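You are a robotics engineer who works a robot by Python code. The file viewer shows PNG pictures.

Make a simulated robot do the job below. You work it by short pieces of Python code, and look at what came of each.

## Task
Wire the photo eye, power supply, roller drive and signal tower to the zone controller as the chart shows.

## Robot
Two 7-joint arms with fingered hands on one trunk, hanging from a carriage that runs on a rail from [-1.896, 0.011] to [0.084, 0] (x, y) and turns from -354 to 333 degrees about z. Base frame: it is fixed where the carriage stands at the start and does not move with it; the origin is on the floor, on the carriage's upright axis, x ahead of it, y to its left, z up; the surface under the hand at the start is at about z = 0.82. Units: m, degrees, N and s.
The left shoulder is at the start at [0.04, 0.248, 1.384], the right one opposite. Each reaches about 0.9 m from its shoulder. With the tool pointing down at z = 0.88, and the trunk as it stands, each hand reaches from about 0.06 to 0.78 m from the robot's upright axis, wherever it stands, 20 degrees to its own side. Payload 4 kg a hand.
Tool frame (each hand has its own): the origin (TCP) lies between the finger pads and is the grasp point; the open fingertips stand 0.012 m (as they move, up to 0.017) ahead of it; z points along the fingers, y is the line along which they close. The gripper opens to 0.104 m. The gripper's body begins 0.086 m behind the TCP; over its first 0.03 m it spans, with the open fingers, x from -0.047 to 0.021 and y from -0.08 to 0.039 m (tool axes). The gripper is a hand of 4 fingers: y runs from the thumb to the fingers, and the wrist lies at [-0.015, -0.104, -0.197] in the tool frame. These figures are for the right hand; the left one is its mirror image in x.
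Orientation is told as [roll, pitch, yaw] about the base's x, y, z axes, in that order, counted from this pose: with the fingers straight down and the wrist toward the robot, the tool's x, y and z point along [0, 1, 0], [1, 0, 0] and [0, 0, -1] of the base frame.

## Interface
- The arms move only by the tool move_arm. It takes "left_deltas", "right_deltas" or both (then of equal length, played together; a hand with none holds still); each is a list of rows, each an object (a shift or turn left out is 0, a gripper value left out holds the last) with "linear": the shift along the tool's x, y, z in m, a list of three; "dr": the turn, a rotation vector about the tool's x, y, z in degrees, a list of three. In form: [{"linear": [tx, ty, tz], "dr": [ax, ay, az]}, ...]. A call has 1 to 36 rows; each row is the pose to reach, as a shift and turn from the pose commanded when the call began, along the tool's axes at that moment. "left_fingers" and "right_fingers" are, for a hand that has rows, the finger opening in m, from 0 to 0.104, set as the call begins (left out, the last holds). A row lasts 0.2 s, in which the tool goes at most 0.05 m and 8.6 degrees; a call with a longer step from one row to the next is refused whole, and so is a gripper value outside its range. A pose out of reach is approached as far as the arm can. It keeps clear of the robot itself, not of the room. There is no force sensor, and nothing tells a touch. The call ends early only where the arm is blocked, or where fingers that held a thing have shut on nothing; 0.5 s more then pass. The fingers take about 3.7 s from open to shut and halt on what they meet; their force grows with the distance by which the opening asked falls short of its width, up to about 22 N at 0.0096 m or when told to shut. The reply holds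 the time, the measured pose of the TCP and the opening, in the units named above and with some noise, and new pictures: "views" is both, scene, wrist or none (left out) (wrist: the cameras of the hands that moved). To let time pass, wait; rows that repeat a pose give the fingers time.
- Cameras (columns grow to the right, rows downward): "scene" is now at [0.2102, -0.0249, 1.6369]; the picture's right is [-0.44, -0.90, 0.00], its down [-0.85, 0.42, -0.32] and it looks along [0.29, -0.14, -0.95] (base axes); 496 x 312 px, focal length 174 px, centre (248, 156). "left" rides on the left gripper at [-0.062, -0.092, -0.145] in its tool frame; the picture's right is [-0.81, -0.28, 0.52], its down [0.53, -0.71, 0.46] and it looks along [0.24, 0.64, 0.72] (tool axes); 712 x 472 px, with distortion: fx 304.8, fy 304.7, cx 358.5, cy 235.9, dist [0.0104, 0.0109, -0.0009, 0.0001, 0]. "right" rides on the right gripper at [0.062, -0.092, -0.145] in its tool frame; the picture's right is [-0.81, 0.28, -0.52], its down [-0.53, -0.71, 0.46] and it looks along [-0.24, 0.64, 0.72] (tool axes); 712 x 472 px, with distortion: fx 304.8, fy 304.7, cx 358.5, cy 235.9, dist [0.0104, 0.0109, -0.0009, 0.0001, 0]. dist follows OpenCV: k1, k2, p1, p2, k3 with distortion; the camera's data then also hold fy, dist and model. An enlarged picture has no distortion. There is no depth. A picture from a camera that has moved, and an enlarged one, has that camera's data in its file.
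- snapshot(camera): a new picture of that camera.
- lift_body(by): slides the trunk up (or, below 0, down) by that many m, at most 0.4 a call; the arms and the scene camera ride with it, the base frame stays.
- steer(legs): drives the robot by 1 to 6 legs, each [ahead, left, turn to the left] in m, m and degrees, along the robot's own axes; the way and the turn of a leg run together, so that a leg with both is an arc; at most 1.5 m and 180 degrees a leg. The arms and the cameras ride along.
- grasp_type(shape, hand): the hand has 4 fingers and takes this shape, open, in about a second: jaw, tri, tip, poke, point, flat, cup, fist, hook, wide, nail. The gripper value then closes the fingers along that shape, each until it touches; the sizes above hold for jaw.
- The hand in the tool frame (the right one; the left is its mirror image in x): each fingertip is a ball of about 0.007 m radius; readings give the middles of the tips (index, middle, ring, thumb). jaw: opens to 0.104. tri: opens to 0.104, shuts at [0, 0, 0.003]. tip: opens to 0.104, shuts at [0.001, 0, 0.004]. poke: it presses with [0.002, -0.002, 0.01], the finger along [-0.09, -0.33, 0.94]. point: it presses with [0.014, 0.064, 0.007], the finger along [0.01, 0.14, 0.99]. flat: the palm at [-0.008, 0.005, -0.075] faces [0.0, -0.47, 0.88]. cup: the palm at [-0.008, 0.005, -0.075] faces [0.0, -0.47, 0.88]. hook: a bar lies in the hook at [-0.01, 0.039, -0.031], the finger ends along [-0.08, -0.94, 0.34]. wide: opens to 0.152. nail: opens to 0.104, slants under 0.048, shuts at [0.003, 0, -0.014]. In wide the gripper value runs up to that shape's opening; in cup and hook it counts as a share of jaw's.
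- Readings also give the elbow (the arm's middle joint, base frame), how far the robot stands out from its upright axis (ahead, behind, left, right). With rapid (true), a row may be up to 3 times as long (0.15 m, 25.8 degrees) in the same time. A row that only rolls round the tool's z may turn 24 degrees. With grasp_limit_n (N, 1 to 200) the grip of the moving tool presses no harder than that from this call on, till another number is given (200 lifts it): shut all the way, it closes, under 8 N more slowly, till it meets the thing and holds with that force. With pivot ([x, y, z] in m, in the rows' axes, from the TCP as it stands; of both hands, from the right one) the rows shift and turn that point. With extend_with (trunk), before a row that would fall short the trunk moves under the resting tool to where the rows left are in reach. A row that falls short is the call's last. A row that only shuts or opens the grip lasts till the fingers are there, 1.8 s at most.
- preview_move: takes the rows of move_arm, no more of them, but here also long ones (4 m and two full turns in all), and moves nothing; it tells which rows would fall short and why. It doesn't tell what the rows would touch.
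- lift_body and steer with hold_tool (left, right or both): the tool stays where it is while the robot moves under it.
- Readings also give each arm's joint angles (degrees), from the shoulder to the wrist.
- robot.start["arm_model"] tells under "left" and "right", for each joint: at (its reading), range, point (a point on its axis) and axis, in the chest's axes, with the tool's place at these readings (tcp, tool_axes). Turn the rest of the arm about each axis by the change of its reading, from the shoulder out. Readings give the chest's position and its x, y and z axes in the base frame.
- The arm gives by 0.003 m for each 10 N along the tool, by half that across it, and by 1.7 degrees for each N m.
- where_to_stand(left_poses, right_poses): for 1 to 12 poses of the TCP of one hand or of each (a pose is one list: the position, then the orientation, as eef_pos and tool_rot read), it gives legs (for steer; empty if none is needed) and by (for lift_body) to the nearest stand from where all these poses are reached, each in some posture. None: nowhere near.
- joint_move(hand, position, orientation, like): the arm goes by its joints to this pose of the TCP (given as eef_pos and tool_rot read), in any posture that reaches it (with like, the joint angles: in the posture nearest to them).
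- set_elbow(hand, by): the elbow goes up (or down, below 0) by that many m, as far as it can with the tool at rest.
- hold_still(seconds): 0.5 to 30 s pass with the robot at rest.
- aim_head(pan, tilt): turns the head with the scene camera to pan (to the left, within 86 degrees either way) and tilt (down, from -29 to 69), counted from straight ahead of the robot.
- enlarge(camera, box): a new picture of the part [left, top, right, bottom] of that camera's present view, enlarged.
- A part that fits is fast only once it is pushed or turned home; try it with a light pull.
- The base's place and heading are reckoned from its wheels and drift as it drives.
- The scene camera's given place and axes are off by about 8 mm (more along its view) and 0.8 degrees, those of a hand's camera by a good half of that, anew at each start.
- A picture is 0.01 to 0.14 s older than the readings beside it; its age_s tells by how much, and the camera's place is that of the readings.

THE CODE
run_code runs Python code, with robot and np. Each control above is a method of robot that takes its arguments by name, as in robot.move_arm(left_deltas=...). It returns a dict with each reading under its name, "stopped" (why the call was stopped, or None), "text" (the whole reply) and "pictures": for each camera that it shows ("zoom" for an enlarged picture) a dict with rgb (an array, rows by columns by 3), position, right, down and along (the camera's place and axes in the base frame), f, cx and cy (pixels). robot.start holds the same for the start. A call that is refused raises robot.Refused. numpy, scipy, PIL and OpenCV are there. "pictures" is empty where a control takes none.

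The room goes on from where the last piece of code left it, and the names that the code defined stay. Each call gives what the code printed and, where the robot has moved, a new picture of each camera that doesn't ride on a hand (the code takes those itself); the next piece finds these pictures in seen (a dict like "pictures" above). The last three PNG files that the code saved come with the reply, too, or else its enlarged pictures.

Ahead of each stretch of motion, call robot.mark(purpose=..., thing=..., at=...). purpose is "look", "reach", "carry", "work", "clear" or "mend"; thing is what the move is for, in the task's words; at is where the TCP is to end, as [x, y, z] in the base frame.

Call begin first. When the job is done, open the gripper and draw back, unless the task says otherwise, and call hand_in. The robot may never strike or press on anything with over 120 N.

Request:
begin()

```text
The code runs in /workdir/runs/start0.
time_s: 0.0
left_eef_pos: [0.6152, 0.4746, 1.2849]
left_tool_rot: [0.0, 0.0, 0.0]
left_finger_gap: 0.1037
left_shape: jaw
left_fingertips: [[-0.006, 0.0574, 0.0029], [0.0114, 0.0595, 0.004], [0.0277, 0.0592, -0.0002], [-0.0001, -0.0593, 0.0025]]
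left_joint angles: [53.1, 53.6, -17.3, 85.4, 55.2, -89.4, 6.4]
left_elbow: [0.2186, 0.5036, 1.2864]
right_eef_pos: [0.4826, -0.3954, 1.174]
right_tool_rot: [0.0, -0.1, 0.0]
right_finger_gap: 0.1037
right_shape: jaw
right_fingertips: [[0.0056, 0.0571, 0.0029], [-0.0115, 0.0591, 0.0046], [-0.028, 0.0591, 0.0004], [0.0, -0.0588, 0.0019]]
right_joint angles: [-15.8, 146.7, -15.6, 123.5, 63.9, -6.7, 80.3]
right_elbow: [0.139, -0.433, 1.6324]
trunk travel left (down, up): [-0.506, 0.257]
robot x, y, heading: [-0.0029, -0.0032, 0.0]
stands out: [0.692, 0.094, 0.579, 0.505]
chest position: [-0.0011, 0.0008, 1.3845]
chest axes: [[1.0, 0.0, 0.0], [0.0, 1.0, 0.0], [0.0, 0.0, 1.0]]
head pan, tilt: [-26.4, 71.2]
at 0 s; pictures: scene
```

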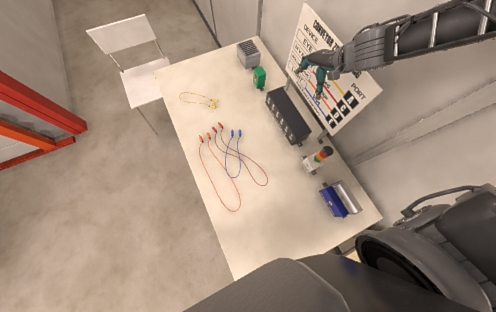

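```python
from PIL import Image
import json
def save(p,name):
    Image.fromarray(np.asarray(p['rgb']).astype('uint8')).save(name)
S=robot.start
print(S.keys())
p=S['pictures']['scene']
print({k:v for k,v in p.items() if k!='rgb'})
print(S['arm_model'])
r=robot.enlarge(camera='scene',box=[270,0,400,140]); save(r['pictures']['zoom'],'a.png'); print(r['text'])
print({k:v for k,v in r['pictures']['zoom'].items() if k!='rgb'}, r['pictures']['zoom']['rgb'].shape)
r=robot.enlarge(camera='scene',box=[165,75,295,220]); save(r['pictures']['zoom'],'b.png')
r=robot.enlarge(camera='scene',box=[220,30,380,230]); save(r['pictures']['zoom'],'c.png')
```

```text
dict_keys(['stopped', 'text', 'time_s', 'left_eef_pos', 'left_tool_rot', 'left_finger_gap', 'left_shape', 'left_fingertips', 'left_joint angles', 'left_elbow', 'right_eef_pos', 'right_tool_rot', 'right_finger_gap', 'right_shape', 'right_fingertips', 'right_joint angles', 'right_elbow', 'trunk travel left (down, up)', 'robot x, y, heading', 'stands out', 'chest position', 'chest axes', 'head pan, tilt', 'pictures', 'arm_model'])
{'position': array([ 0.2102, -0.0249,  1.6369]), 'right': array([-0.4439, -0.8961,  0.    ]), 'down': array([-0.8484,  0.4202, -0.322 ]), 'along': array([ 0.2885, -0.1429, -0.9467]), 'f': 174.1, 'cx': 248.0, 'cy': 156.0, 'age_s': 0.024}
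{'left': {'at': [53.14, 53.6, -17.27, 85.41, 55.17, -89.44, 6.39], 'range': [[-66.0, 170.0], [-23.0, 147.0], [-147.0, 147.0], [2.0, 144.0], [-164.0, 164.0], [-115.0, 115.0], [-172.0, 172.0]], 'point': [[0.04, 0.1765, 0.0], [0.04, 0.2483, 0.0], [0.0862, 0.3266, -0.0346], [0.2176, 0.504, -0.0964], [0.3202, 0.5166, -0.0425], [0.5113, 0.49, 0.0986], [0.5444, 0.49, 0.0547]], 'axis': [[0.0, -1.0, 0.0], [0.5999, 0.0, 0.8001], [-0.4748, -0.8048, 0.356], [0.4368, -0.5667, -0.6986], [-0.7996, 0.1112, -0.5902], [-0.0889, -0.9938, -0.0668], [-0.6018, 0.0001, 0.7986]], 'slides': [False, False, False, False, False, False, False], 'tcp': [0.6158, 0.475, -0.0986], 'tool_axes': [[0.0, 1.0, -0.0001], [1.0, 0.0, 0.0], [0.0, -0.0001, -1.0]]}, 'right': {'at': [-15.84, 146.67, -15.59, 123.49, 63.9, -6.73, 80.31], 'range': [[-66.0, 170.0], [-23.0, 147.0], [-147.0, 147.0], [2.0, 144.0], [-164.0, 164.0], [-115.0, 115.0], [-172.0, 172.0]], 'point': [[0.04, -0.1765, 0.0], [0.04, -0.2483, 0.0], [0.0622, -0.3018, 0.0783], [0.1413, -0.4335, 0.2484], [0.2311, -0.4383, 0.1743], [0.3778, -0.4106, -0.0125], [0.4109, -0.4106, -0.0564]], 'axis': [[0.0, -1.0, 0.0], [-0.962, 0.0, 0.2729], [0.228, -0.5494, 0.8038], [0.4029, 0.8048, 0.4358], [0.6134, 0.1159, -0.7812], [0.7873, -0.1687, 0.5931], [0.6018, 0.0004, -0.7987]], 'slides': [False, False, False, False, False, False, False], 'tcp': [0.4822, -0.3955, -0.2097], 'tool_axes': [[0.0001, 1.0, 0.0006], [1.0, -0.0001, -0.0001], [-0.0001, 0.0006, -1.0]]}}
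2.23 times; it has an f, cx and cy of its own
{'position': array([ 0.2102, -0.0249,  1.6369]), 'right': array([-0.4439, -0.8961,  0.    ]), 'down': array([-0.8484,  0.4202, -0.322 ]), 'along': array([ 0.2885, -0.1429, -0.9467]), 'f': 388.0, 'cx': 54.1, 'cy': 347.7, 'age_s': 0.024} (312, 496, 3)
at 0 s; pictures: a.png, b.png, c.png
```

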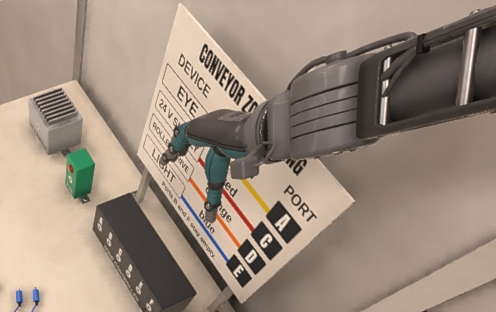

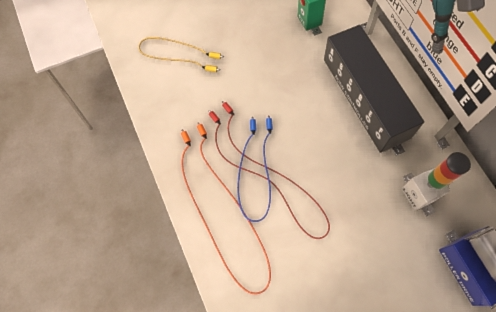

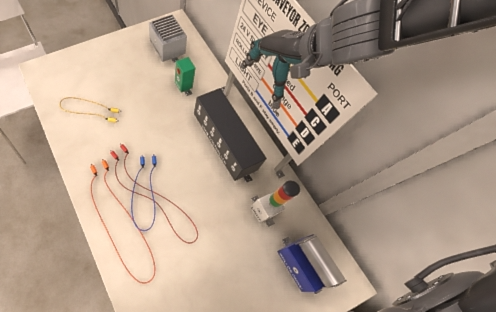

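```python
def ray(p,u,v):
    d=np.array(p['along'])+np.array(p['right'])*(u-p['cx'])/p['f']+np.array(p['down'])*(v-p['cy'])/p.get('fy',p['f'])
    return np.array(p['position']),d/np.linalg.norm(d)
def onz(p,u,v,z=0.82):
    o,d=ray(p,u,v); return o+d*(z-o[2])/d[2]
p0=S['pictures']['scene']
for n,(u,v) in dict(c1=(155,69),c2=(259,37),c3=(383,220),c4=(235,281),ye=(214,101),ye2=(213,107),or1=(200,138),or2=(209,135),re1=(214,129),re2=(220,125),bl1=(232,133),bl2=(240,133),ctlL=(266,108),ctlR=(294,146),psu=(244,68),eye=(258,89),tower=(309,172),roller=(330,210)).items():
    print(n,onz(p0,u,v).round(3))
r=robot.snapshot(camera='left'); save(r['pictures']['left'],'a.png'); print({k:v for k,v in r['pictures']['left'].items() if k!='rgb'})
r=robot.snapshot(camera='right'); save(r['pictures']['right'],'b.png'); print({k:v for k,v in r['pictures']['right'].items() if k!='rgb'})
```

```text
c1 [1.197 0.106 0.82 ]
c2 [ 1.155 -0.572  0.82 ]
c3 [-0.072 -0.549  0.82 ]
c4 [0.011 0.132 0.82 ]
ye [ 0.832 -0.122  0.82 ]
ye2 [ 0.799 -0.102  0.82 ]
or1 [0.656 0.029 0.82 ]
or2 [ 0.651 -0.018  0.82 ]
re1 [ 0.672 -0.055  0.82 ]
re2 [ 0.68  -0.093  0.82 ]
bl1 [ 0.609 -0.13   0.82 ]
bl2 [ 0.591 -0.167  0.82 ]
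ctlL [ 0.664 -0.359  0.82 ]
ctlR [ 0.404 -0.38   0.82 ]
psu [ 0.968 -0.374  0.82 ]
eye [ 0.795 -0.378  0.82 ]
tower [ 0.256 -0.375  0.82 ]
roller [ 0.067 -0.364  0.82 ]
{'position': array([0.5248, 0.4125, 1.4302]), 'right': array([-0.275 , -0.8097, -0.5184]), 'down': array([-0.7122,  0.5338, -0.4559]), 'along': array([ 0.6459,  0.2438, -0.7235]), 'f': 304.8, 'cx': 358.5, 'cy': 235.9, 'fy': 304.7, 'dist': array([ 0.0104,  0.0109, -0.0009,  0.0001,  0.    ]), 'model': 'radial', 'age_s': 0.032}
{'position': array([ 0.3912, -0.3335,  1.3194]), 'right': array([ 0.2751, -0.8108,  0.5165]), 'down': array([-0.7141, -0.5321, -0.4548]), 'along': array([ 0.6437, -0.2438, -0.7255]), 'f': 304.8, 'cx': 358.5, 'cy': 235.9, 'fy': 304.7, 'dist': array([ 0.0104,  0.0109, -0.0009,  0.0001,  0.    ]), 'model': 'radial', 'age_s': 0.028}
at 0 s; pictures: a.png, b.png
```

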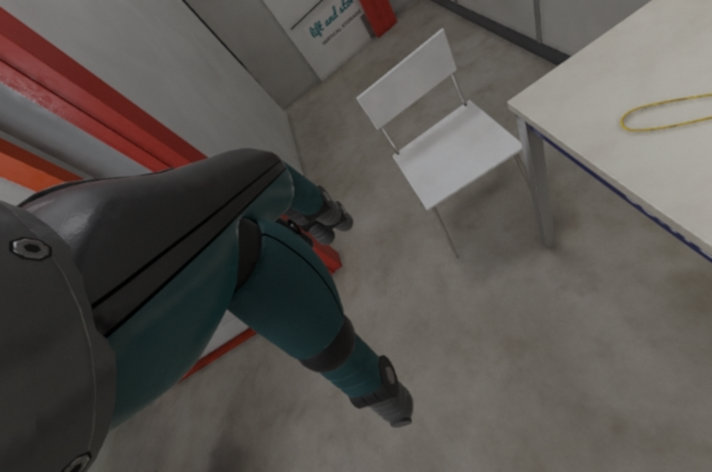

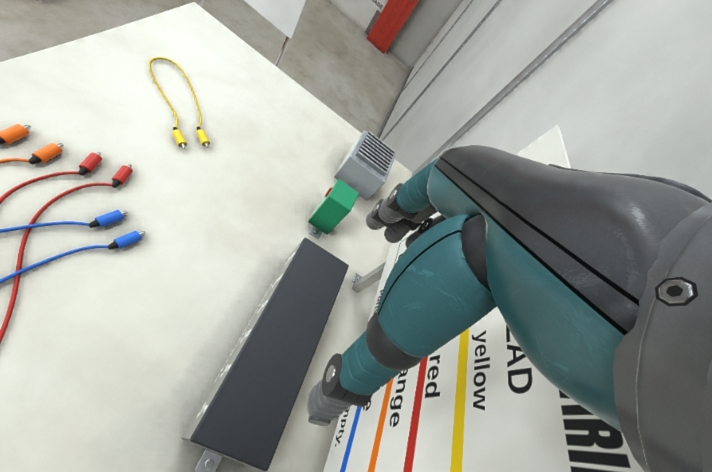

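```python
def zoom(cam,box,name=None,scale=2):
    r=robot.enlarge(camera=cam,box=[int(b) for b in box]); p=r['pictures']['zoom']
    if name:
        im=Image.fromarray(np.asarray(p['rgb']).astype('uint8')); im=im.resize((im.width*scale,im.height*scale),Image.LANCZOS); im.save(name)
    return p
z1=zoom('scene',[245,85,327,150],'a.png')
z2=zoom('scene',[210,36,292,95],'b.png')
z3=zoom('scene',[285,140,375,222],'c.png')
```

```text
at 0 s; pictures: a.png, b.png, c.png
```

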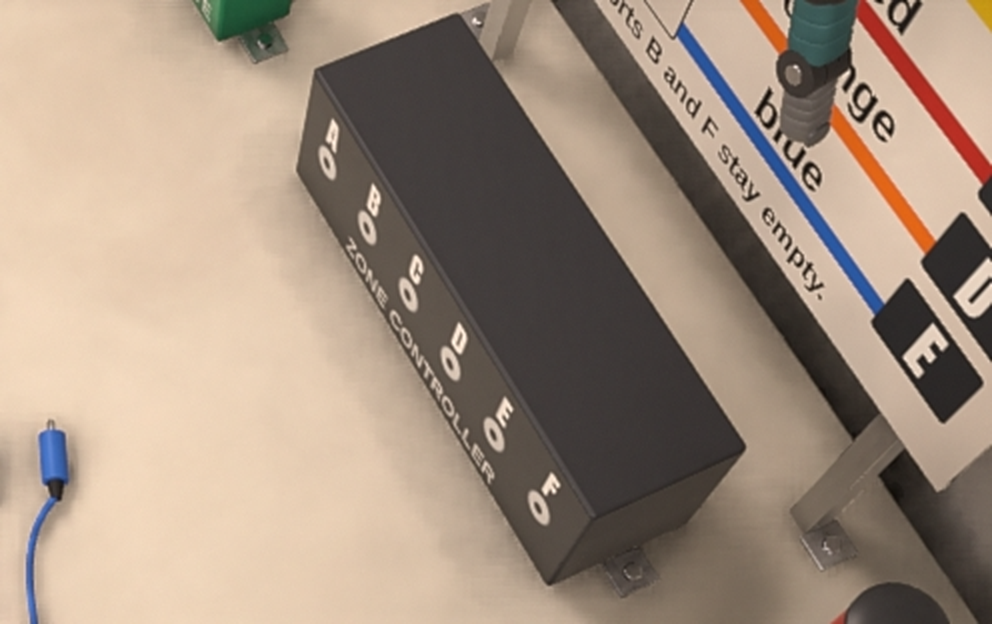

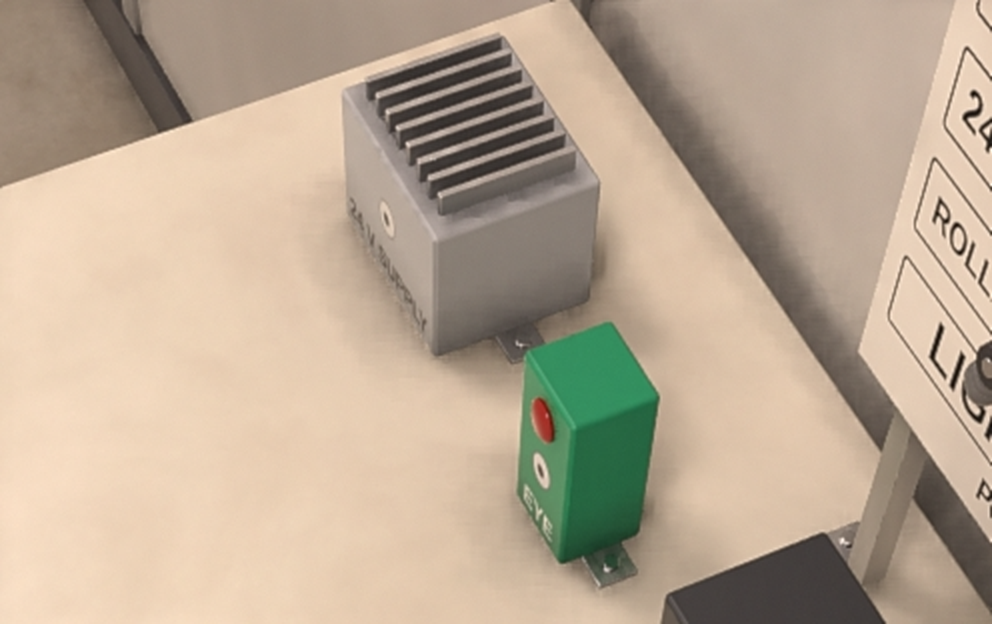

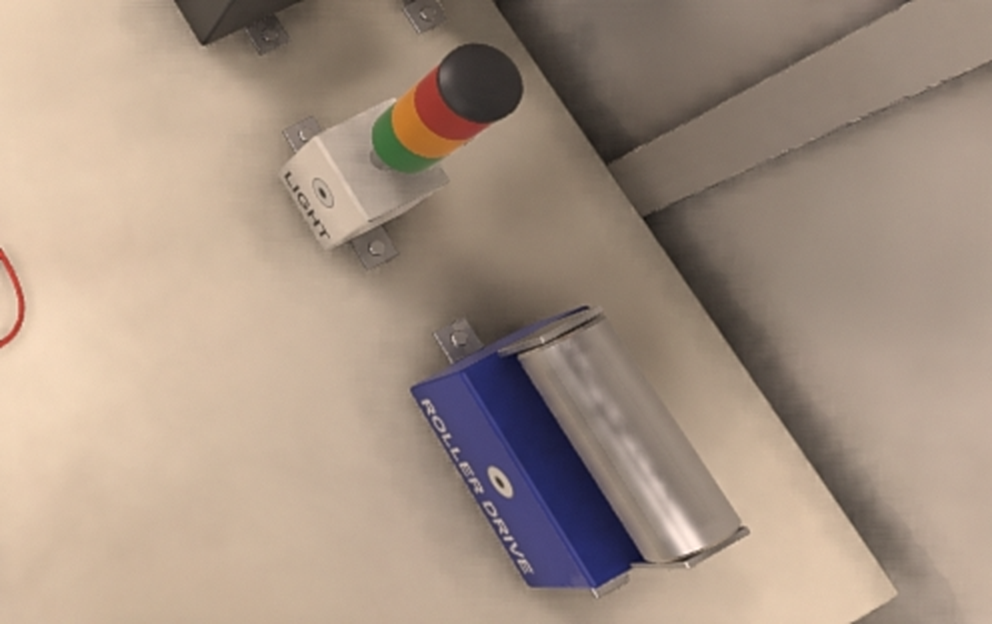

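```python
z4=zoom('scene',[280,50,380,135],'a.png')
z5=zoom('scene',[180,92,262,145],'b.png')
z6=zoom('right',[0,100,230,260],'c.png',scale=2)
```

```text
at 0 s; pictures: a.png, b.png, c.png
```

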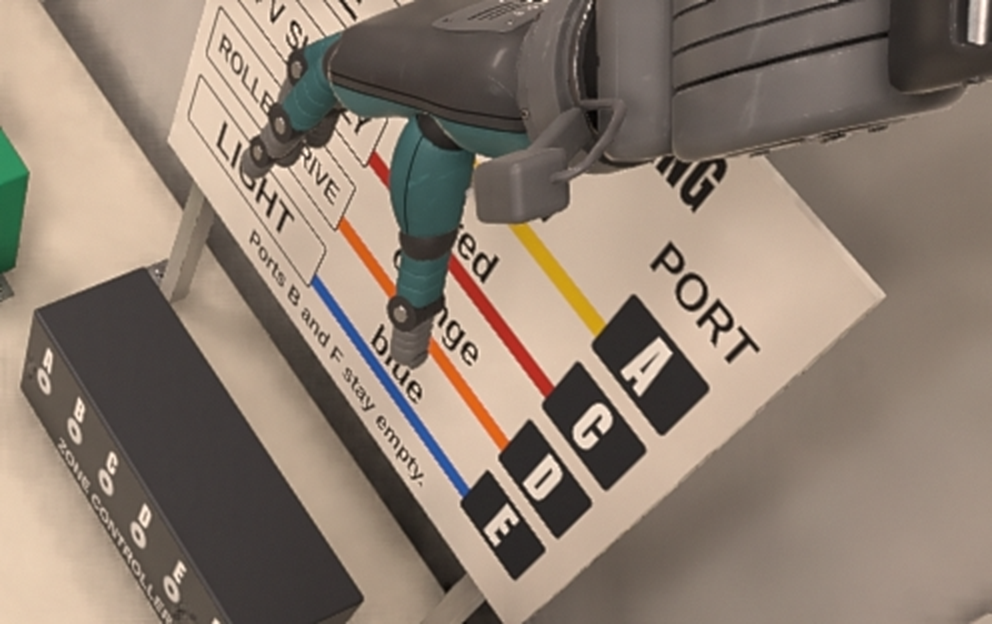

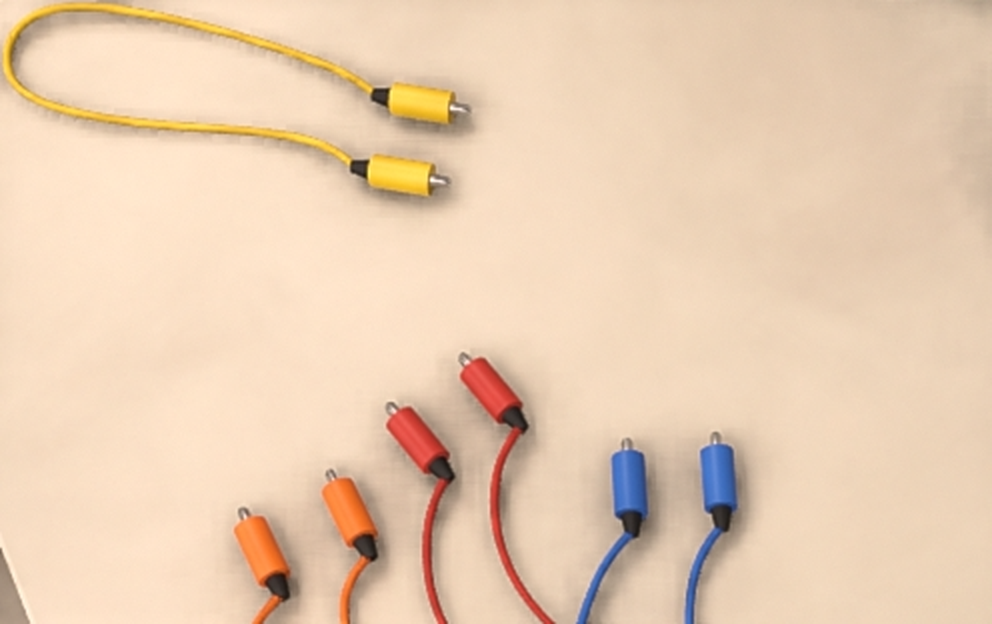

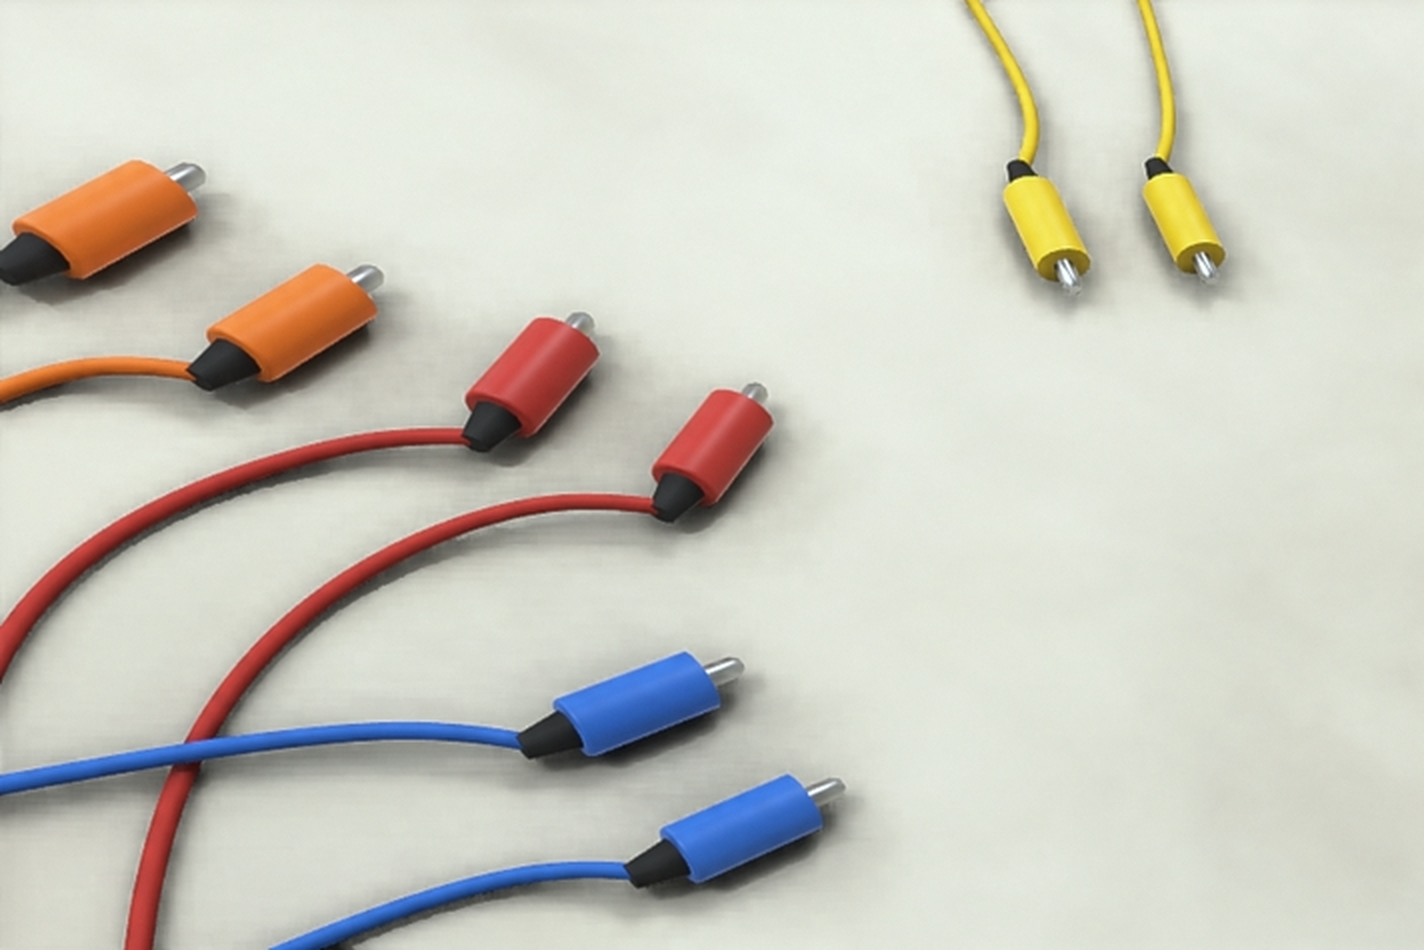

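```python
def tri(rays):
    A=np.zeros((3,3));b=np.zeros(3)
    for o,d in rays:
        M=np.eye(3)-np.outer(d,d);A+=M;b+=M@o
    X=np.linalg.solve(A,b)
    return X,[float(np.linalg.norm(np.cross(X-o,d))) for o,d in rays]
pairs=dict(or1=((260,549),(105,217)),or2=((349,509),(293,322)),re1=((417,439),(533,375)),re2=((491,390),(713,447)),bl1=((629,483),(637,703)),bl2=((718,477),(742,828)),ye1=((421,103),(1184,224)),ye2=((401,175),(1046,229)))
for n,(a,b) in pairs.items():
    X,e=tri([ray(z5,a[0]/2,a[1]/2),ray(z6,b[0]/2,b[1]/2)]); print(n,X.round(4),np.round(e,4))
# sizes from right cam
for a,b in [((555,705),(588,755)),((688,653),(718,706)),((570,728),(705,678)),((705,678),(744,665)),((520,745),(570,728)),((727,658),(735,680))]:
    print(np.linalg.norm(onz(z6,a[0]/2,a[1]/2,0.829)-onz(z6,b[0]/2,b[1]/2,0.829)))
# bottom corners
for n,z,uv in [('ctl bl',z1,(297,168)),('ctl br',z1,(551,585)),('psu',z2,(347,195)),('psu',z2,(436,354)),('eye',z2,(518,492)),('eye',z2,(561,562)),('light',z3,(278,176)),('light',z3,(329,249)),('rol',z3,(411,388)),('rol',z3,(528,587))]:
    print(n,onz(z,uv[0]/2,uv[1]/2).round(4))
def ony(p,u,v,y):
    o,d=ray(p,u,v); return o+d*(y-o[1])/d[1]
for n,z,uv in [('A',z1,(327,163)),('B',z1,(367,227)),('C',z1,(408,294)),('D',z1,(451,363)),('E',z1,(494,434)),('F',z1,(539,507)),('top',z1,(316,70)),('top',z1,(594,516)),('psu',z2,(387,218)),('psutop',z2,(436,237)),('eye',z2,(541,470)),('eyetop',z2,(573,425)),('light',z3,(322,192)),('rol',z3,(500,482))]:
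    print(n,ony(z,uv[0]/2,uv[1]/2,-0.357).round(4))
z7=zoom('scene',[190,125,280,215],'a.png')
z8=zoom('scene',[205,140,255,185],'b.png')
```

```text
or1 [0.6456 0.0259 0.8197] [0.0046 0.0046]
or2 [ 0.6466 -0.0161  0.8186] [0.0047 0.0047]
re1 [ 0.6678 -0.056   0.8152] [0.0039 0.0039]
re2 [ 0.6775 -0.0956  0.8124] [0.0038 0.0038]
bl1 [ 0.6057 -0.1323  0.8137] [0.0051 0.0051]
bl2 [ 0.5915 -0.1695  0.8115] [0.0054 0.0054]
ye1 [ 0.8408 -0.1274  0.8054] [0.0019 0.0019]
ye2 [ 0.8051 -0.103   0.8083] [0.0023 0.0023]
0.01479459472923588
0.016053059953798403
0.029067672171274556
0.008706003848010506
0.00993719775583425
0.006489353691485949
ctl bl [ 0.697  -0.3727  0.82  ]
ctl br [ 0.4092 -0.3702  0.82  ]
psu [ 1.084  -0.3812  0.82  ]
psu [ 0.9547 -0.3759  0.82  ]
eye [ 0.8486 -0.3739  0.82  ]
eye [ 0.7968 -0.3737  0.82  ]
light [ 0.3104 -0.3656  0.82  ]
light [ 0.2553 -0.3689  0.82  ]
rol [ 0.1597 -0.3666  0.82  ]
rol [ 0.0336 -0.3633  0.82  ]
A [ 0.649  -0.357   0.8934]
B [ 0.6055 -0.357   0.8931]
C [ 0.5619 -0.357   0.8919]
D [ 0.5177 -0.357   0.8915]
E [ 0.4743 -0.357   0.8899]
F [ 0.4304 -0.357   0.889 ]
top [ 0.6716 -0.357   0.9413]
top [ 0.4018 -0.357   0.9347]
psu [ 0.9716 -0.357   0.903 ]
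psutop [ 0.9121 -0.357   0.9392]
eye [ 0.7946 -0.357   0.8979]
eyetop [ 0.7669 -0.357   0.9538]
light [ 0.2827 -0.357   0.8838]
rol [ 0.0985 -0.357   0.8793]
at 0 s; pictures: a.png, b.png
```

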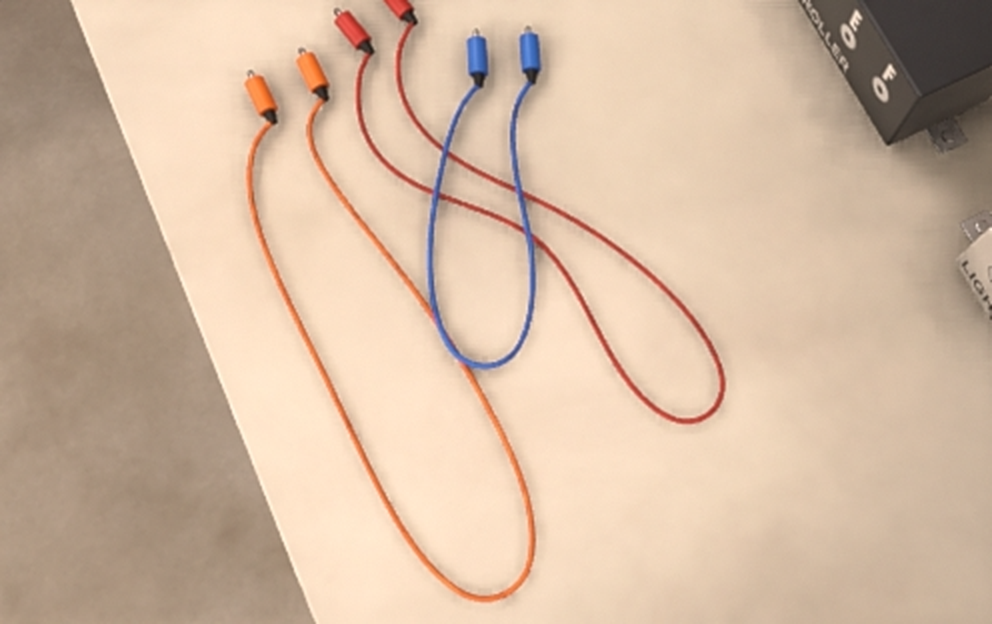

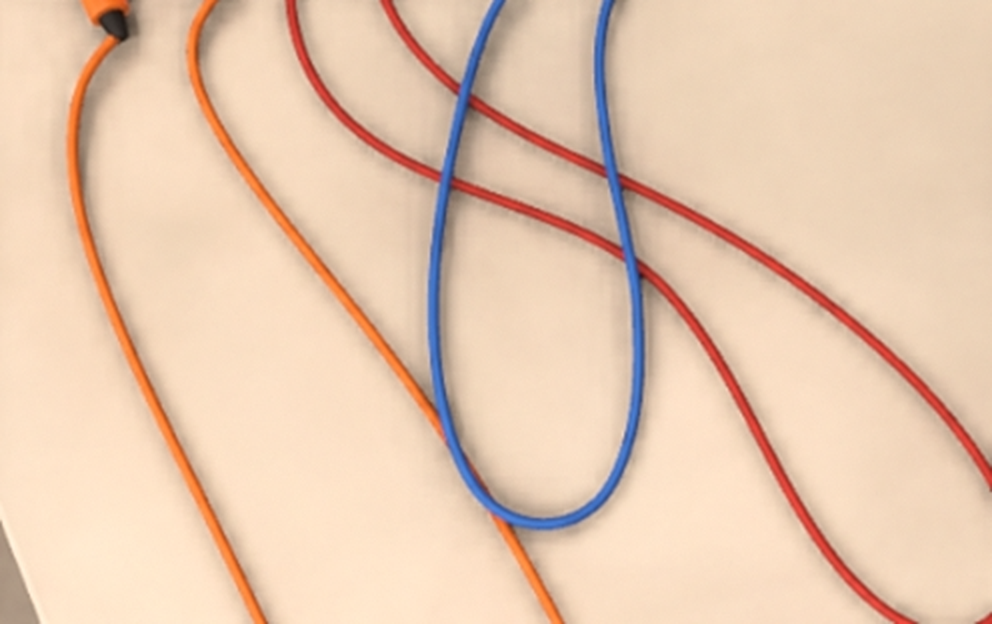

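```python
from scipy.spatial.transform import Rotation as Rot, Slerp
from scipy.optimize import least_squares
AM=S['arm_model']
R0=np.array([[0,1,0],[1,0,0],[0,0,-1]],float).T
def rpy2R(rpy): return Rot.from_euler('xyz',rpy,degrees=True).as_matrix()@R0
def R2rpy(R): return Rot.from_matrix(R@R0.T).as_euler('xyz',degrees=True)
def rv(v): return Rot.from_rotvec(np.radians(np.array(v,float))).as_matrix()
def rodr(a,t):
    K=np.array([[0,-a[2],a[1]],[a[2],0,-a[0]],[-a[1],a[0],0]]);return np.eye(3)+np.sin(t)*K+(1-np.cos(t))*K@K
AMn={h:dict(at=np.array(AM[h]['at']),pt=np.array(AM[h]['point']),ax=np.array(AM[h]['axis'])/np.linalg.norm(AM[h]['axis'],axis=1)[:,None],rng=np.array(AM[h]['range']),tcp=np.array(AM[h]['tcp']),R=np.array(AM[h]['tool_axes']).T) for h in AM}
def fk(h,q,full=False):
    m=AMn[h];R=np.eye(3);t=np.zeros(3);pts=[];axs=[]
    for i in range(7):
        pts.append(R@m['pt'][i]+t);axs.append(R@m['ax'][i])
        Ri=rodr(m['ax'][i],np.radians(q[i]-m['at'][i]))
        t=R@(m['pt'][i]-Ri@m['pt'][i])+t;R=R@Ri
    if full: return R@m['tcp']+t,R@m['R'],np.array(pts),np.array(axs)
    return R@m['tcp']+t,R@m['R']
def ik(h,p,R,q0,it=80,w=0.1):
    m=AMn[h];q=np.array(q0,float);lo,hi=m['rng'].T;mid=(lo+hi)/2;half=(hi-lo)/2
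    for k in range(it):
        pp,RR,pts,axs=fk(h,q,True)
        e=np.r_[p-pp,0.2*Rot.from_matrix(R@RR.T).as_rotvec()]
        J=np.vstack([np.cross(axs,pp-pts).T,0.2*axs.T])
        Ji=J.T@np.linalg.inv(J@J.T+1e-4*np.eye(6))
        dq=Ji@e
        if k<it-8: dq+= (np.eye(7)-Ji@J)@(-w*((q-mid)/half)**5)
        n=np.abs(dq).max()
        if n>0.3: dq*=0.3/n
        q=np.clip(q+np.degrees(dq),lo,hi)
    pp,RR=fk(h,q)
    err=np.linalg.norm(np.r_[p-pp,0.2*Rot.from_matrix(R@RR.T).as_rotvec()])
    return q,err,np.minimum(q-lo,hi-q).min()
def tochest(p,R,st):
    Rc=rv([0,0,st[1]]);return Rc.T@(np.array(p)-np.array([st[0],0,st[2]])),Rc.T@R
poses=dict(ye1=[0.83,-0.122,0.83,-33],ye2=[0.8,-0.1,0.83,-33],eye=[0.82,-0.355,0.86,0],A=[0.668,-0.355,0.86,0],bl1=[0.605,-0.13,0.83,64],bl2=[0.59,-0.167,0.83,64],light=[0.284,-0.355,0.86,0],E=[0.485,-0.355,0.86,0],re1=[0.668,-0.055,0.83,95],re2=[0.677,-0.095,0.83,95],psu=[1.02,-0.36,0.86,0],C=[0.577,-0.355,0.86,0],or1=[0.646,0.026,0.83,82],or2=[0.646,-0.016,0.83,82],rol=[0.096,-0.35,0.86,0])
import time
rng=np.random.default_rng(0)
def best(h,p,R,n=3):
    res=[]
    for k in range(n):
        q0=AMn[h]['at'] if k==0 else rng.uniform(*(AMn[h]['rng'].T*0.7))
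        res.append(ik(h,p,R,q0,it=50))
    ok=[r for r in res if r[1]<1e-3]
    return max(ok,key=lambda r:r[2]) if ok else min(res,key=lambda r:r[1])
t=time.time()
for st in [(0.084,-45,1.25),(0.084,-60,1.25),(0.084,-75,1.25),(0.084,-90,1.25),(0.084,-75,1.35)]:
    print(st)
    for n,v in poses.items():
        q,e,m=best('left',*tochest(v[:3],rpy2R([0,0,v[3]]),st),n=1)
        print('  ',n,q.round(0),round(e,3),round(m))
print(time.time()-t)
P=lambda n:poses[n][:3]+[0,0,poses[n][3]]
for ns in [['psu'],['eye','A','ye1','ye2'],['psu','C','re1','re2'],['light','E','bl1','bl2'],['rol','or1','or2'],['psu','rol'],['psu','rol','or1','re1','re2','bl1','bl2','light','E','ye1','eye','A']]:
    print(ns,robot.where_to_stand(left_poses=[P(n) for n in ns])['text'])
```

```text
(0.084, -45, 1.25)
   ye1 [ 23.  46. -23.  82.  34. -57.  27.] 0.0 58
   ye2 [ 15.  50. -20.  91.  33. -57.  31.] 0.0 53
   eye [ 66.   3. -43.  20.   6. -62.  66.] 0.0 18
   A [ 46.  12. -48.  69.   3. -90.  80.] 0.0 25
   bl1 [  12.  -13.   -1.   96.  -52. -115.   93.] 0.001 0
   bl2 [  15.  -17.   -2.   91.  -55. -115.   97.] 0.001 0
   light [  16.  -18.  -58.   86.  -35. -115.   90.] 0.001 0
   E [  36.    5.  -54.   87.   -7. -108.   90.] 0.0 7
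   re1 [  22.  -11.   18.   87.  -54. -115.  107.] 0.032 0
   re2 [  30.  -16.   24.   78.  -61. -115.  109.] 0.007 0
   psu [ 66.  15. -45.  23.  10. -53.  57.] 0.13 21
   C [  41.   10.  -51.   81.   -1. -100.   86.] 0.0 15
   or1 [  28.   60.  -50.  106.   49. -115.  164.] 0.011 0
   or2 [  34.   53.  -54.  101.   49. -115.  164.] 0.023 0
   rol [   7.  -23.  -72.   71.  -40. -115.  105.] 0.12 0
(0.084, -60, 1.25)
   ye1 [-14.  60.   5.  94.  39. -51.  37.] 0.0 50
   ye2 [-23.  53.  16. 102.  35. -55.  34.] 0.0 42
   eye [ 44.  31. -31.  60.   8. -79.  70.] 0.0 36
   A [ 33.  31. -36.  88.   5. -97.  84.] 0.0 18
   bl1 [  31.   59.  -55.  109.   50. -115.  167.] 0.014 0
   bl2 [  32.   51.  -53.  105.   46. -115.  166.] 0.039 0
   light [   4.  -18.  -41.   98.  -52. -113.   83.] 0.0 2
   E [  25.   17.  -42.  102.   -9. -114.   92.] 0.0 1
   re1 [  12.   62.  -29.  101.   59. -115.  172.] 0.026 0
   re2 [  24.   59.  -39.   94.   59. -115.  172.] 0.028 0
   psu [ 63.  29. -32.  23.   9. -54.  53.] 0.079 21
   C [  29.   26.  -39.   97.    0. -106.   89.] 0.0 9
   or1 [ -25.   67.   -1.  117.   50. -114.  167.] 0.0 1
   or2 [  -5.   68.  -20.  113.   54. -114.  171.] 0.0 1
   rol [   4.  -23.  -59.   78.  -51. -115.  103.] 0.081 0
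(0.084, -75, 1.25)
   ye1 [-26.  29.  47. 101.  32. -63.  10.] 0.0 40
   ye2 [-29.  22.  50. 108.  31. -64.   8.] 0.0 36
   eye [ 21.  53. -17.  79.  19. -82.  78.] 0.0 33
   A [ 15.  52. -23. 102.  16. -98.  95.] 0.0 17
   bl1 [ -19.   68.   -9.  120.   50. -114.  170.] 0.0 1
   bl2 [  -1.   67.  -26.  117.   53. -115.  172.] 0.008 0
   light [  -4.  -18.  -29.  109.  -59. -112.   80.] 0.0 3
   E [  16.   35.  -35.  115.    2. -115.  104.] 0.018 0
   re1 [ -38.   57.   21.  110.   55. -115.  172.] 0.019 0
   re2 [ -26.   60.   11.  105.   57. -115.  172.] 0.025 0
   psu [ 67.  41. -18.   4.   6. -45.  45.] 0.037 2
   C [  15.   46.  -29.  111.   11. -108.  101.] 0.0 7
   or1 [ -52.   38.   34.  124.   33. -115.  152.] 0.018 0
   or2 [ -50.   51.   28.  121.   45. -115.  164.] 0.005 0
   rol [  -1.  -23.  -46.   88.  -60. -115.  101.] 0.06 0
(0.084, -90, 1.25)
   ye1 [-28.  13.  72. 102.  35. -66.  -5.] 0.0 36
   ye2 [-30.   7.  74. 108.  36. -67.  -7.] 0.0 30
   eye [-19.  53.  25.  90.  19. -82.  77.] 0.0 33
   A [-26.  56.  15. 113.  20. -96.  99.] 0.0 19
   bl1 [ -53.   42.   30.  127.   36. -115.  158.] 0.014 0
   bl2 [ -50.   54.   23.  125.   46. -115.  169.] 0.004 0
   light [ -11.  -17.  -18.  121.  -61. -113.   80.] 0.0 2
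   E [  -1.   59.  -24.  127.   22. -115.  126.] 0.001 0
   re1 [ -66.   45.   47.  115.   62. -107. -172.] 0.062 0
   re2 [ -66.   53.   45.  111.   66. -106. -172.] 0.041 0
   psu [ 52.  59.  -9.   5.  17. -44.  42.] 0.007 3
   C [ -18.   63.   -3.  122.   24. -104.  116.] 0.0 11
   or1 [ -31.   -6.   64.  126.  -11. -115.  104.] 0.018 0
   or2 [ -36.    3.   55.  125.   -2. -115.  117.] 0.048 0
   rol [  -6.  -23.  -35.   98.  -67. -115.  100.] 0.051 0
(0.084, -75, 1.35)
   ye1 [-27.  31.  35.  87.  32. -46.  14.] 0.0 39
   ye2 [-30.  24.  39.  94.  30. -47.  12.] 0.0 36
   eye [ 20.  43. -16.  65.  10. -70.  78.] 0.0 45
   A [  9.  40. -20.  90.   4. -87.  92.] 0.0 28
   bl1 [ -18.   22.    7.  106.   -3. -115.  132.] 0.009 0
   bl2 [ -12.   20.    4.  103.   -6. -115.  132.] 0.021 0
   light [   0.   -4.  -35.   97.  -41. -110.  100.] 0.0 5
   E [   5.   24.  -28.  103.  -13. -104.   99.] 0.0 11
   re1 [ -21.   30.   20.   97.   18. -115.  153.] 0.022 0
   re2 [ -14.   34.   13.   91.   22. -115.  156.] 0.022 0
   psu [ 55.  39. -21.   8.  10. -39.  52.] 0.068 6
   C [  7.  34. -24.  98.  -3. -96.  97.] 0.0 19
   or1 [ -28.    8.   36.  110.   -9. -111.  121.] 0.0 4
   or2 [ -26.   14.   29.  107.   -4. -115.  129.] 0.0 0
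   rol [   5.  -22.  -49.   74.  -43. -115.  118.] 0.0 0
0.7717089653015137
['psu'] legs: None
by: None
['eye', 'A', 'ye1', 'ye2'] legs: [[0.0808, -0.0005, 0.0], [0.0, 0.0, -90.0]]
by: -0.1
['psu', 'C', 're1', 're2'] legs: None
by: None
['light', 'E', 'bl1', 'bl2'] legs: [[0.0, 0.0, -60.0]]
by: -0.1
['rol', 'or1', 'or2'] legs: [[0.0, 0.0, -60.0]]
by: -0.1
['psu', 'rol'] legs: None
by: None
['psu', 'rol', 'or1', 're1', 're2', 'bl1', 'bl2', 'light', 'E', 'ye1', 'eye', 'A'] legs: None
by: None
at 0 s; pictures: scene
```

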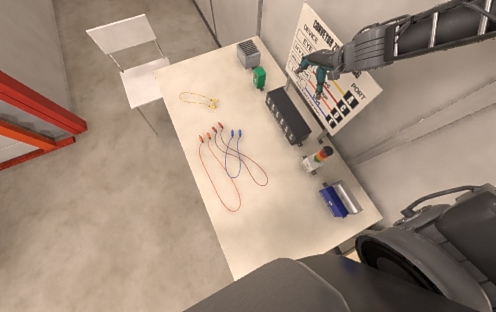

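```python
def Rgrip(yaw,lean,roll=0):
    # left hand; pin along base -y at yaw 0; lean: fingers point toward pin; roll about the plug axis (+: fingers toward +x)
    return rv([0,0,yaw])@rv([0,-roll,0])@rv([-lean,0,0])@R0
print(Rgrip(0,20,0).round(2),Rgrip(0,0,30).round(2))
rolls=dict(psu=30,eye=0,light=0,rol=-15)
for lean in (10,20):
  print('lean',lean,list(poses))
  for hd in (-45,-60,-70,-80,-90):
    for z in (1.25,1.3,1.35,1.385,1.42):
        out=[]
        for n,v in poses.items():
            q,e,m=best('left',*tochest(v[:3],Rgrip(v[3],lean,rolls.get(n,0)),(0.084,hd,z)),n=1)
            out.append('%4d'%(m if e<1e-3 else -e*1000))
        print(hd,'%.3f'%z,' '.join(out))
```

```text
[[ 0.    1.    0.  ]
 [ 0.94  0.   -0.34]
 [-0.34  0.   -0.94]] [[ 0.    0.87  0.5 ]
 [ 1.    0.    0.  ]
 [ 0.    0.5  -0.87]]
lean 10 ['ye1', 'ye2', 'eye', 'A', 'bl1', 'bl2', 'light', 'E', 're1', 're2', 'psu', 'C', 'or1', 'or2', 'rol']
-45 1.250   62   55   35   30    4    3    4   13    2    1 -101   21    0    3   -7
-45 1.300   64   61   25   35    5    4   10   20    3    2 -156   28    2    3    0
-45 1.350   60   64  -13   33   10    9   12   27    5    5 -202   31    8    7    1
-45 1.385   53   61  -28   30   14   13   12   26    9    9 -221   29   12   11    0
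-45 1.420   43   56  -45   27   19   18   11   24   13   15 -256   27   17   16   -2
-60 1.250   50   43   42   25    2    3    6    9   -3    1  -52   16  -31  -55    0
-60 1.300   53   44   48   31    3    4    9   16    1    2  -80   23    1    0    4
-60 1.350   58   48   49   38    8    7   14   23    3    3 -124   30    8    6    6
-60 1.385   61   51   40   43   12   11   18   28    7    7 -165   35   13   11    7
-60 1.420   59   56   26   42   17   16   18   33   11   12 -177   39   18   16    6
-70 1.250   42   39   40   24   -8    1    7    6  -51  -59   18   14    0  -10    0
-70 1.300   41   38   46   30    2    3    9   14   -6   -2  -36   21    5    1    3
-70 1.350   42   38   52   36    7    6   13   21    2    2  -52   28   11    8    9
-70 1.385   43   38   56   41   12   11   17   26    6    6  -96   33   16   12   10
-70 1.420   46   40   47   46   17   15   21   31   11   11 -112   38   20   17   10
-80 1.250   40   38   41   25   -3  -19    8    4  -31  -47   41   14    3    1    0
-80 1.300   39   37   46   30    3    1    9   12   -1   -8   22   20    9    5    3
-80 1.350   39   36   52   36    9    6   12   20    3    2  -37   27   15   11    8
-80 1.385   38   35   56   40   14   11   16   25    8    6  -60   32   17   16   12
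-80 1.420   39   35   59   45   18   16   19   30   13   11  -78   37   18   20   13
-90 1.250   37   31   39   25    2    0    8    5  -32   -7   50   16    6    2    0
-90 1.300   36   30   45   31    7    3    9   12  -13    1   37   22   10    8    4
-90 1.350   37   31   50   38   13    9   11   20    0    5   -4   29   11   13    8
-90 1.385   36   33   52   42   17   14   15   25    3   11  -42   33   12   14   12
-90 1.420   36   33   55   45   20   18   19   30   13   10  -57   38   13   15   15
lean 20 ['ye1', 'ye2', 'eye', 'A', 'bl1', 'bl2', 'light', 'E', 're1', 're2', 'psu', 'C', 'or1', 'or2', 'rol']
-45 1.250   65   59   38   38    9    8   13   22    5    5  -99   30    8    8    1
-45 1.300   63   66   35   37   12   11   15   29    7    7 -145   35   12   11    3
-45 1.350   56   62   20   35   18   16   16   29   11   11 -150   33   17   16    4
-45 1.385   47   59  -15   32   21   19   15   28   15   15 -139   31   21   19    4
-45 1.420   34   50  -33   30   22   19   14   26   19   18 -212   29   24   22    3
-60 1.250   51   45   49   34    9    8   12   19    6    6  -33   25    8    7    4
-60 1.300   53   46   53   40   12   11   17   26    8    8  -52   33   13   11    7
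-60 1.350   57   48   50   46   17   15   20   33   11   10  -76   40   18   16    8
-60 1.385   62   52   47   44   21   19   20   35   15   14  -96   40   21   20    8
-60 1.420   53   56   36   41   23   21   20   34   19   18 -130   38   22   22    8
-70 1.250   43   40   48   33    8    8   12   17    7    7   28   24   10    8    5
-70 1.300   43   40   54   39   12   11   16   24    8    8  -20   31   15   12    9
-70 1.350   44   40   59   46   18   16   22   32   11   10  -48   39   17   18   10
-70 1.385   46   40   56   50   22   19   23   37   15   14  -72   44   17   18   11
-70 1.420   50   42   52   47   22   21   23   37   19   18 -119   42   18   19   11
-80 1.250   41   38   48   29    9    8   13   15    7    8   44   20   10    9    5
-80 1.300   41   38   54   34   14   11   16   22    8    8   28   26   11   12   10
-80 1.350   40   37   61   42   18   16   21   29   13   11  -27   33   12   13   12
-80 1.385   41   37   60   47   19   18   24   35   16   15  -52   39   13   14   13
-80 1.420   42   38   57   48   19   19   24   39   17   19 -104   44   13   15   13
-90 1.250   38   32   46   23    9    8   13    9   -2    0   52   14    5    7    6
-90 1.300   38   32   48   29   12   13   16   16   -1    2   39   20    5    8   10
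-90 1.350   38   33   50   36   13   14   20   23    0    6   -1   28    7    9   13
-90 1.385   38   35   51   41   14   15   24   29   21   25  -42   34    8   10   14
-90 1.420   39   35   52   42   15   16   25   36   26   23  -87   39    9   11   14
at 0 s; pictures: none, as the robot has not moved
```

```python
print('chart feet',onz(z1,828/2,545/2),onz(z1,476/2,20/2),onz(z1,800/2,520/2),onz(z1,500/2,58/2))
for uv in [(304,2),(383,91),(333,136),(285,67)]: print('chart',ony(p0,*uv,-0.515))
print('rack foot',onz(p0,85,128,0),'wall foot',onz(p0,222,46,0),onz(p0,192,0,0))
st=(0.084,-78,1.29)
Rc=rv([0,0,st[1]]);Pc=np.array([st[0],0,st[2]])
CAMt={'right':np.array([0.062,-0.092,-0.145]),'left':np.array([-0.062,-0.092,-0.145])}
CAMR={'right':np.array([[-0.81,0.276,-0.517],[-0.533,-0.713,0.455],[-0.244,0.645,0.724]]).T,'left':np.array([[-0.81,-0.276,0.517],[0.533,-0.713,0.455],[0.244,0.645,0.724]]).T}
socks=np.array([[x,-0.371,0.86] for x in (0.096,0.284,0.485,0.668,0.82,1.02)])
def armpts(h,q):
    p,R,pts,ax=fk(h,q,True)
    seg=[(pts[1],pts[3]),(pts[3],pts[5]),(pts[5],p)]
    L=[a+(b-a)*t for a,b in seg for t in np.linspace(0,1,5)]
    L+= [p+R@CAMt[h],p+R@[0,0.06,0],p+R@[0,-0.06,0]]
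    return np.array(L),p,R
Lp=[]
for n,v in poses.items():
    q,e,m=best('left',*tochest(v[:3],Rgrip(v[3],20,rolls.get(n,0)),st),n=1)
    a=armpts('left',q)[0]@Rc.T+Pc;Lp.append(a);print(n,q.round(0),'elbow',a[4].round(2),'wrist',a[9].round(2))
Lp=np.vstack(Lp)
def evalq(q,verbose=False):
    a,p,R=armpts('right',q); aw=a@Rc.T+Pc
    c=aw[15];Rw=Rc@R@CAMR['right']
    X=(socks-c)@Rw; uv=X[:,:2]/np.maximum(X[:,2:],0.02)*304.8+[358.5,236]
    cost=0
    for u,v in uv:
        cost+=(max(0,40-u)+max(0,u-670)+max(0,30-v)+max(0,v-440))/100
        cost+=max(0,min(u-(330-0.25*(v-150)),v-120))/100
    dl=np.linalg.norm(aw[:,None]-Lp[None],axis=2).min()
    cost+=30*max(0,0.2-dl)
    cost+=30*max(0,0.93-aw[:,2].min())
    rad=np.hypot(a[:,0],a[:,1]); ang=np.degrees(np.arctan2(a[:,1],a[:,0]))
    reach=np.where(ang>-90,rad,-a[:,1]).max()
    cost+=30*max(0,reach-0.45)
    # keep away from trunk
    tr=np.linalg.norm(np.c_[np.maximum(0,abs(a[4:,0])-0.1),np.maximum(0,abs(a[4:,1])-0.13),np.maximum(0,-a[4:,2]-0.25)],axis=1).min()
    cost+=30*max(0,0.08-tr)
    lo,hi=AMn['right']['rng'].T; mg=np.minimum(q-lo,hi-q).min(); cost+=0.2*max(0,15-mg)
    cost+=2*np.linalg.norm(c-socks[3])+3*max(0,c[2]-1.03)+0.3*np.linalg.norm(Rot.from_matrix(R@R0.T).as_rotvec())
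    if verbose: print(q.round(0),'cost %.2f'%cost,'cam',c.round(3),'tcp',(Rc@p+Pc).round(3),'chest tcp',p.round(3),R2rpy(R).round(0),'elbow',a[4].round(2),'dl %.2f reach %.2f'%(dl,reach),uv.round(0).tolist())
    return cost
from scipy.optimize import minimize
sol=[]
for k in range(14):
    q0=rng.uniform(*(AMn['right']['rng'].T*0.6))
    r=minimize(evalq,q0,method='Nelder-Mead',options=dict(maxfev=1500,adaptive=True,initial_simplex=np.vstack([q0,q0+25*np.eye(7)])));sol.append((r.fun,r.x))
sol.sort(key=lambda s:s[0])
for f,q in sol[:6]: evalq(q,True)
```

```text
chart feet [ 0.36355148 -0.51379067  0.82      ] [ 0.74143089 -0.51757859  0.82      ] [ 0.3823156  -0.50857622  0.82      ] [ 0.71136298 -0.51649009  0.82      ]
chart [ 0.75728586 -0.515       1.23284396]
chart [ 0.33882701 -0.515       1.22965511]
chart [ 0.34213508 -0.515       0.92770601]
chart [ 0.77157538 -0.515       0.9376277 ]
rack foot [1.74765204 1.12467733 0.        ] wall foot [ 2.1721105  -0.62959308  0.        ] [ 3.17343925 -0.59985098  0.        ]
ye1 [-24.  24.  57.  87.  57. -58.  -6.] elbow [0.46 0.15 1.02] wrist [0.79 0.   1.01]
ye2 [-27.  18.  60.  94.  56. -59.  -7.] elbow [0.43 0.16 1.01] wrist [0.76 0.03 1.01]
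eye [ -4.  45.   9.  86.  14. -61.  84.] elbow [0.57 0.05 1.06] wrist [ 0.72 -0.27  1.04]
A [-12.  37.   4. 109.   0. -76.  96.] elbow [0.52 0.08 1.03] wrist [ 0.56 -0.27  1.04]
bl1 [ -23.   -5.   21.  123.  -38. -102.  120.] elbow [0.3  0.11 0.98] wrist [ 0.49 -0.19  1.01]
bl2 [ -18.   -6.   17.  120.  -43. -104.  121.] elbow [0.29 0.08 0.97] wrist [ 0.47 -0.23  1.01]
light [-12.  -2. -35. 116. -51. -99. 106.] elbow [0.3  0.05 0.97] wrist [ 0.18 -0.27  1.04]
E [-12.  23. -15. 122. -21. -92. 104.] elbow [0.45 0.07 0.99] wrist [ 0.38 -0.27  1.04]
re1 [  -6.  -10.   46.  114.  -46. -107.  122.] elbow [0.3  0.02 0.97] wrist [ 0.6  -0.17  1.01]
re2 [   1.  -10.   45.  108.  -50. -107.  122.] elbow [ 0.31 -0.02  0.97] wrist [ 0.6  -0.21  1.01]
psu [ 31.  35.  26.  31. -54. -17.  91.] elbow [ 0.56 -0.1   1.08] wrist [ 0.84 -0.28  0.96]
C [-13.  32.  -5. 118.  -9. -85. 102.] elbow [0.49 0.08 1.01] wrist [ 0.47 -0.27  1.04]
or1 [-30. -11.  43. 126. -29. -98. 120.] elbow [0.27 0.14 1.  ] wrist [ 0.55 -0.07  1.01]
or2 [ -24.  -10.   39.  124.  -34. -102.  121.] elbow [0.28 0.11 0.99] wrist [ 0.55 -0.11  1.01]
rol [  -8.  -14.  -50.  104.  -45. -104.  123.] elbow [0.23 0.02 0.98] wrist [ 0.04 -0.27  1.06]
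[-50.  -4.  34. 120. -52.  66. 125.] cost 2.28 cam [-0.243 -0.159  1.   ] tcp [-0.142 -0.307  0.962] chest tcp [ 0.253 -0.285 -0.328] [ 72. -33. -19.] elbow [-0.19 -0.24 -0.23] dl 0.20 reach 0.44 [[254.0, 393.0], [174.0, 397.0], [120.0, 400.0], [85.0, 402.0], [63.0, 403.0], [40.0, 404.0]]
[-34.  51.  26. 129. -99.  86.  99.] cost 5.25 cam [-0.299 -0.316  1.088] tcp [-0.211 -0.378  0.94 ] chest tcp [ 0.309 -0.367 -0.35 ] [-9. 10. 94.] elbow [-0.05 -0.51 -0.18] dl 0.20 reach 0.53 [[447.0, 143.0], [489.0, 101.0], [518.0, 72.0], [537.0, 54.0], [549.0, 42.0], [561.0, 30.0]]
[ -7.  39. -32. 111. -51.  42. -68.] cost 6.15 cam [-0.035 -0.434  0.93 ] tcp [ 0.134 -0.387  0.98 ] chest tcp [ 0.389 -0.031 -0.31 ] [-132.   40.  116.] elbow [ 0.03 -0.44 -0.26] dl 0.07 reach 0.45 [[412.0, 49.0], [333.0, 140.0], [310.0, 166.0], [300.0, 177.0], [295.0, 182.0], [291.0, 187.0]]
[  58.   18. -106.   69.   38.   63.   23.] cost 7.17 cam [ 0.14  -0.385  0.908] tcp [ 0.311 -0.411  0.966] chest tcp [ 0.449  0.137 -0.324] [-13. -76. 101.] elbow [ 0.31 -0.32 -0.17] dl 0.07 reach 0.47 [[40.0, 439.0], [146.0, 485.0], [220.0, 411.0], [236.0, 395.0], [243.0, 388.0], [247.0, 383.0]]
[ 24.  41. -51. 109. -72.  67. -67.] cost 7.24 cam [ 0.075 -0.471  1.034] tcp [ 0.174 -0.324  0.989] chest tcp [ 0.336  0.021 -0.301] [-144.   74.  145.] elbow [ 0.17 -0.44 -0.23] dl 0.04 reach 0.47 [[505.0, 33.0], [263.0, 119.0], [153.0, 158.0], [99.0, 177.0], [68.0, 188.0], [40.0, 198.0]]
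[ 65.  -0. 116.  94. -65.  10. -80.] cost 15.91 cam [-0.467 -0.376  0.909] tcp [-0.646 -0.349  0.932] chest tcp [ 0.19  -0.787 -0.358] [-77.   2. -52.] elbow [ 0.33 -0.27 -0.15] dl 0.20 reach 0.86 [[40.0, 30.0], [168.0, 48.0], [305.0, 67.0], [430.0, 84.0], [534.0, 99.0], [670.0, 118.0]]
at 0 s; pictures: none, as the robot has not moved
```

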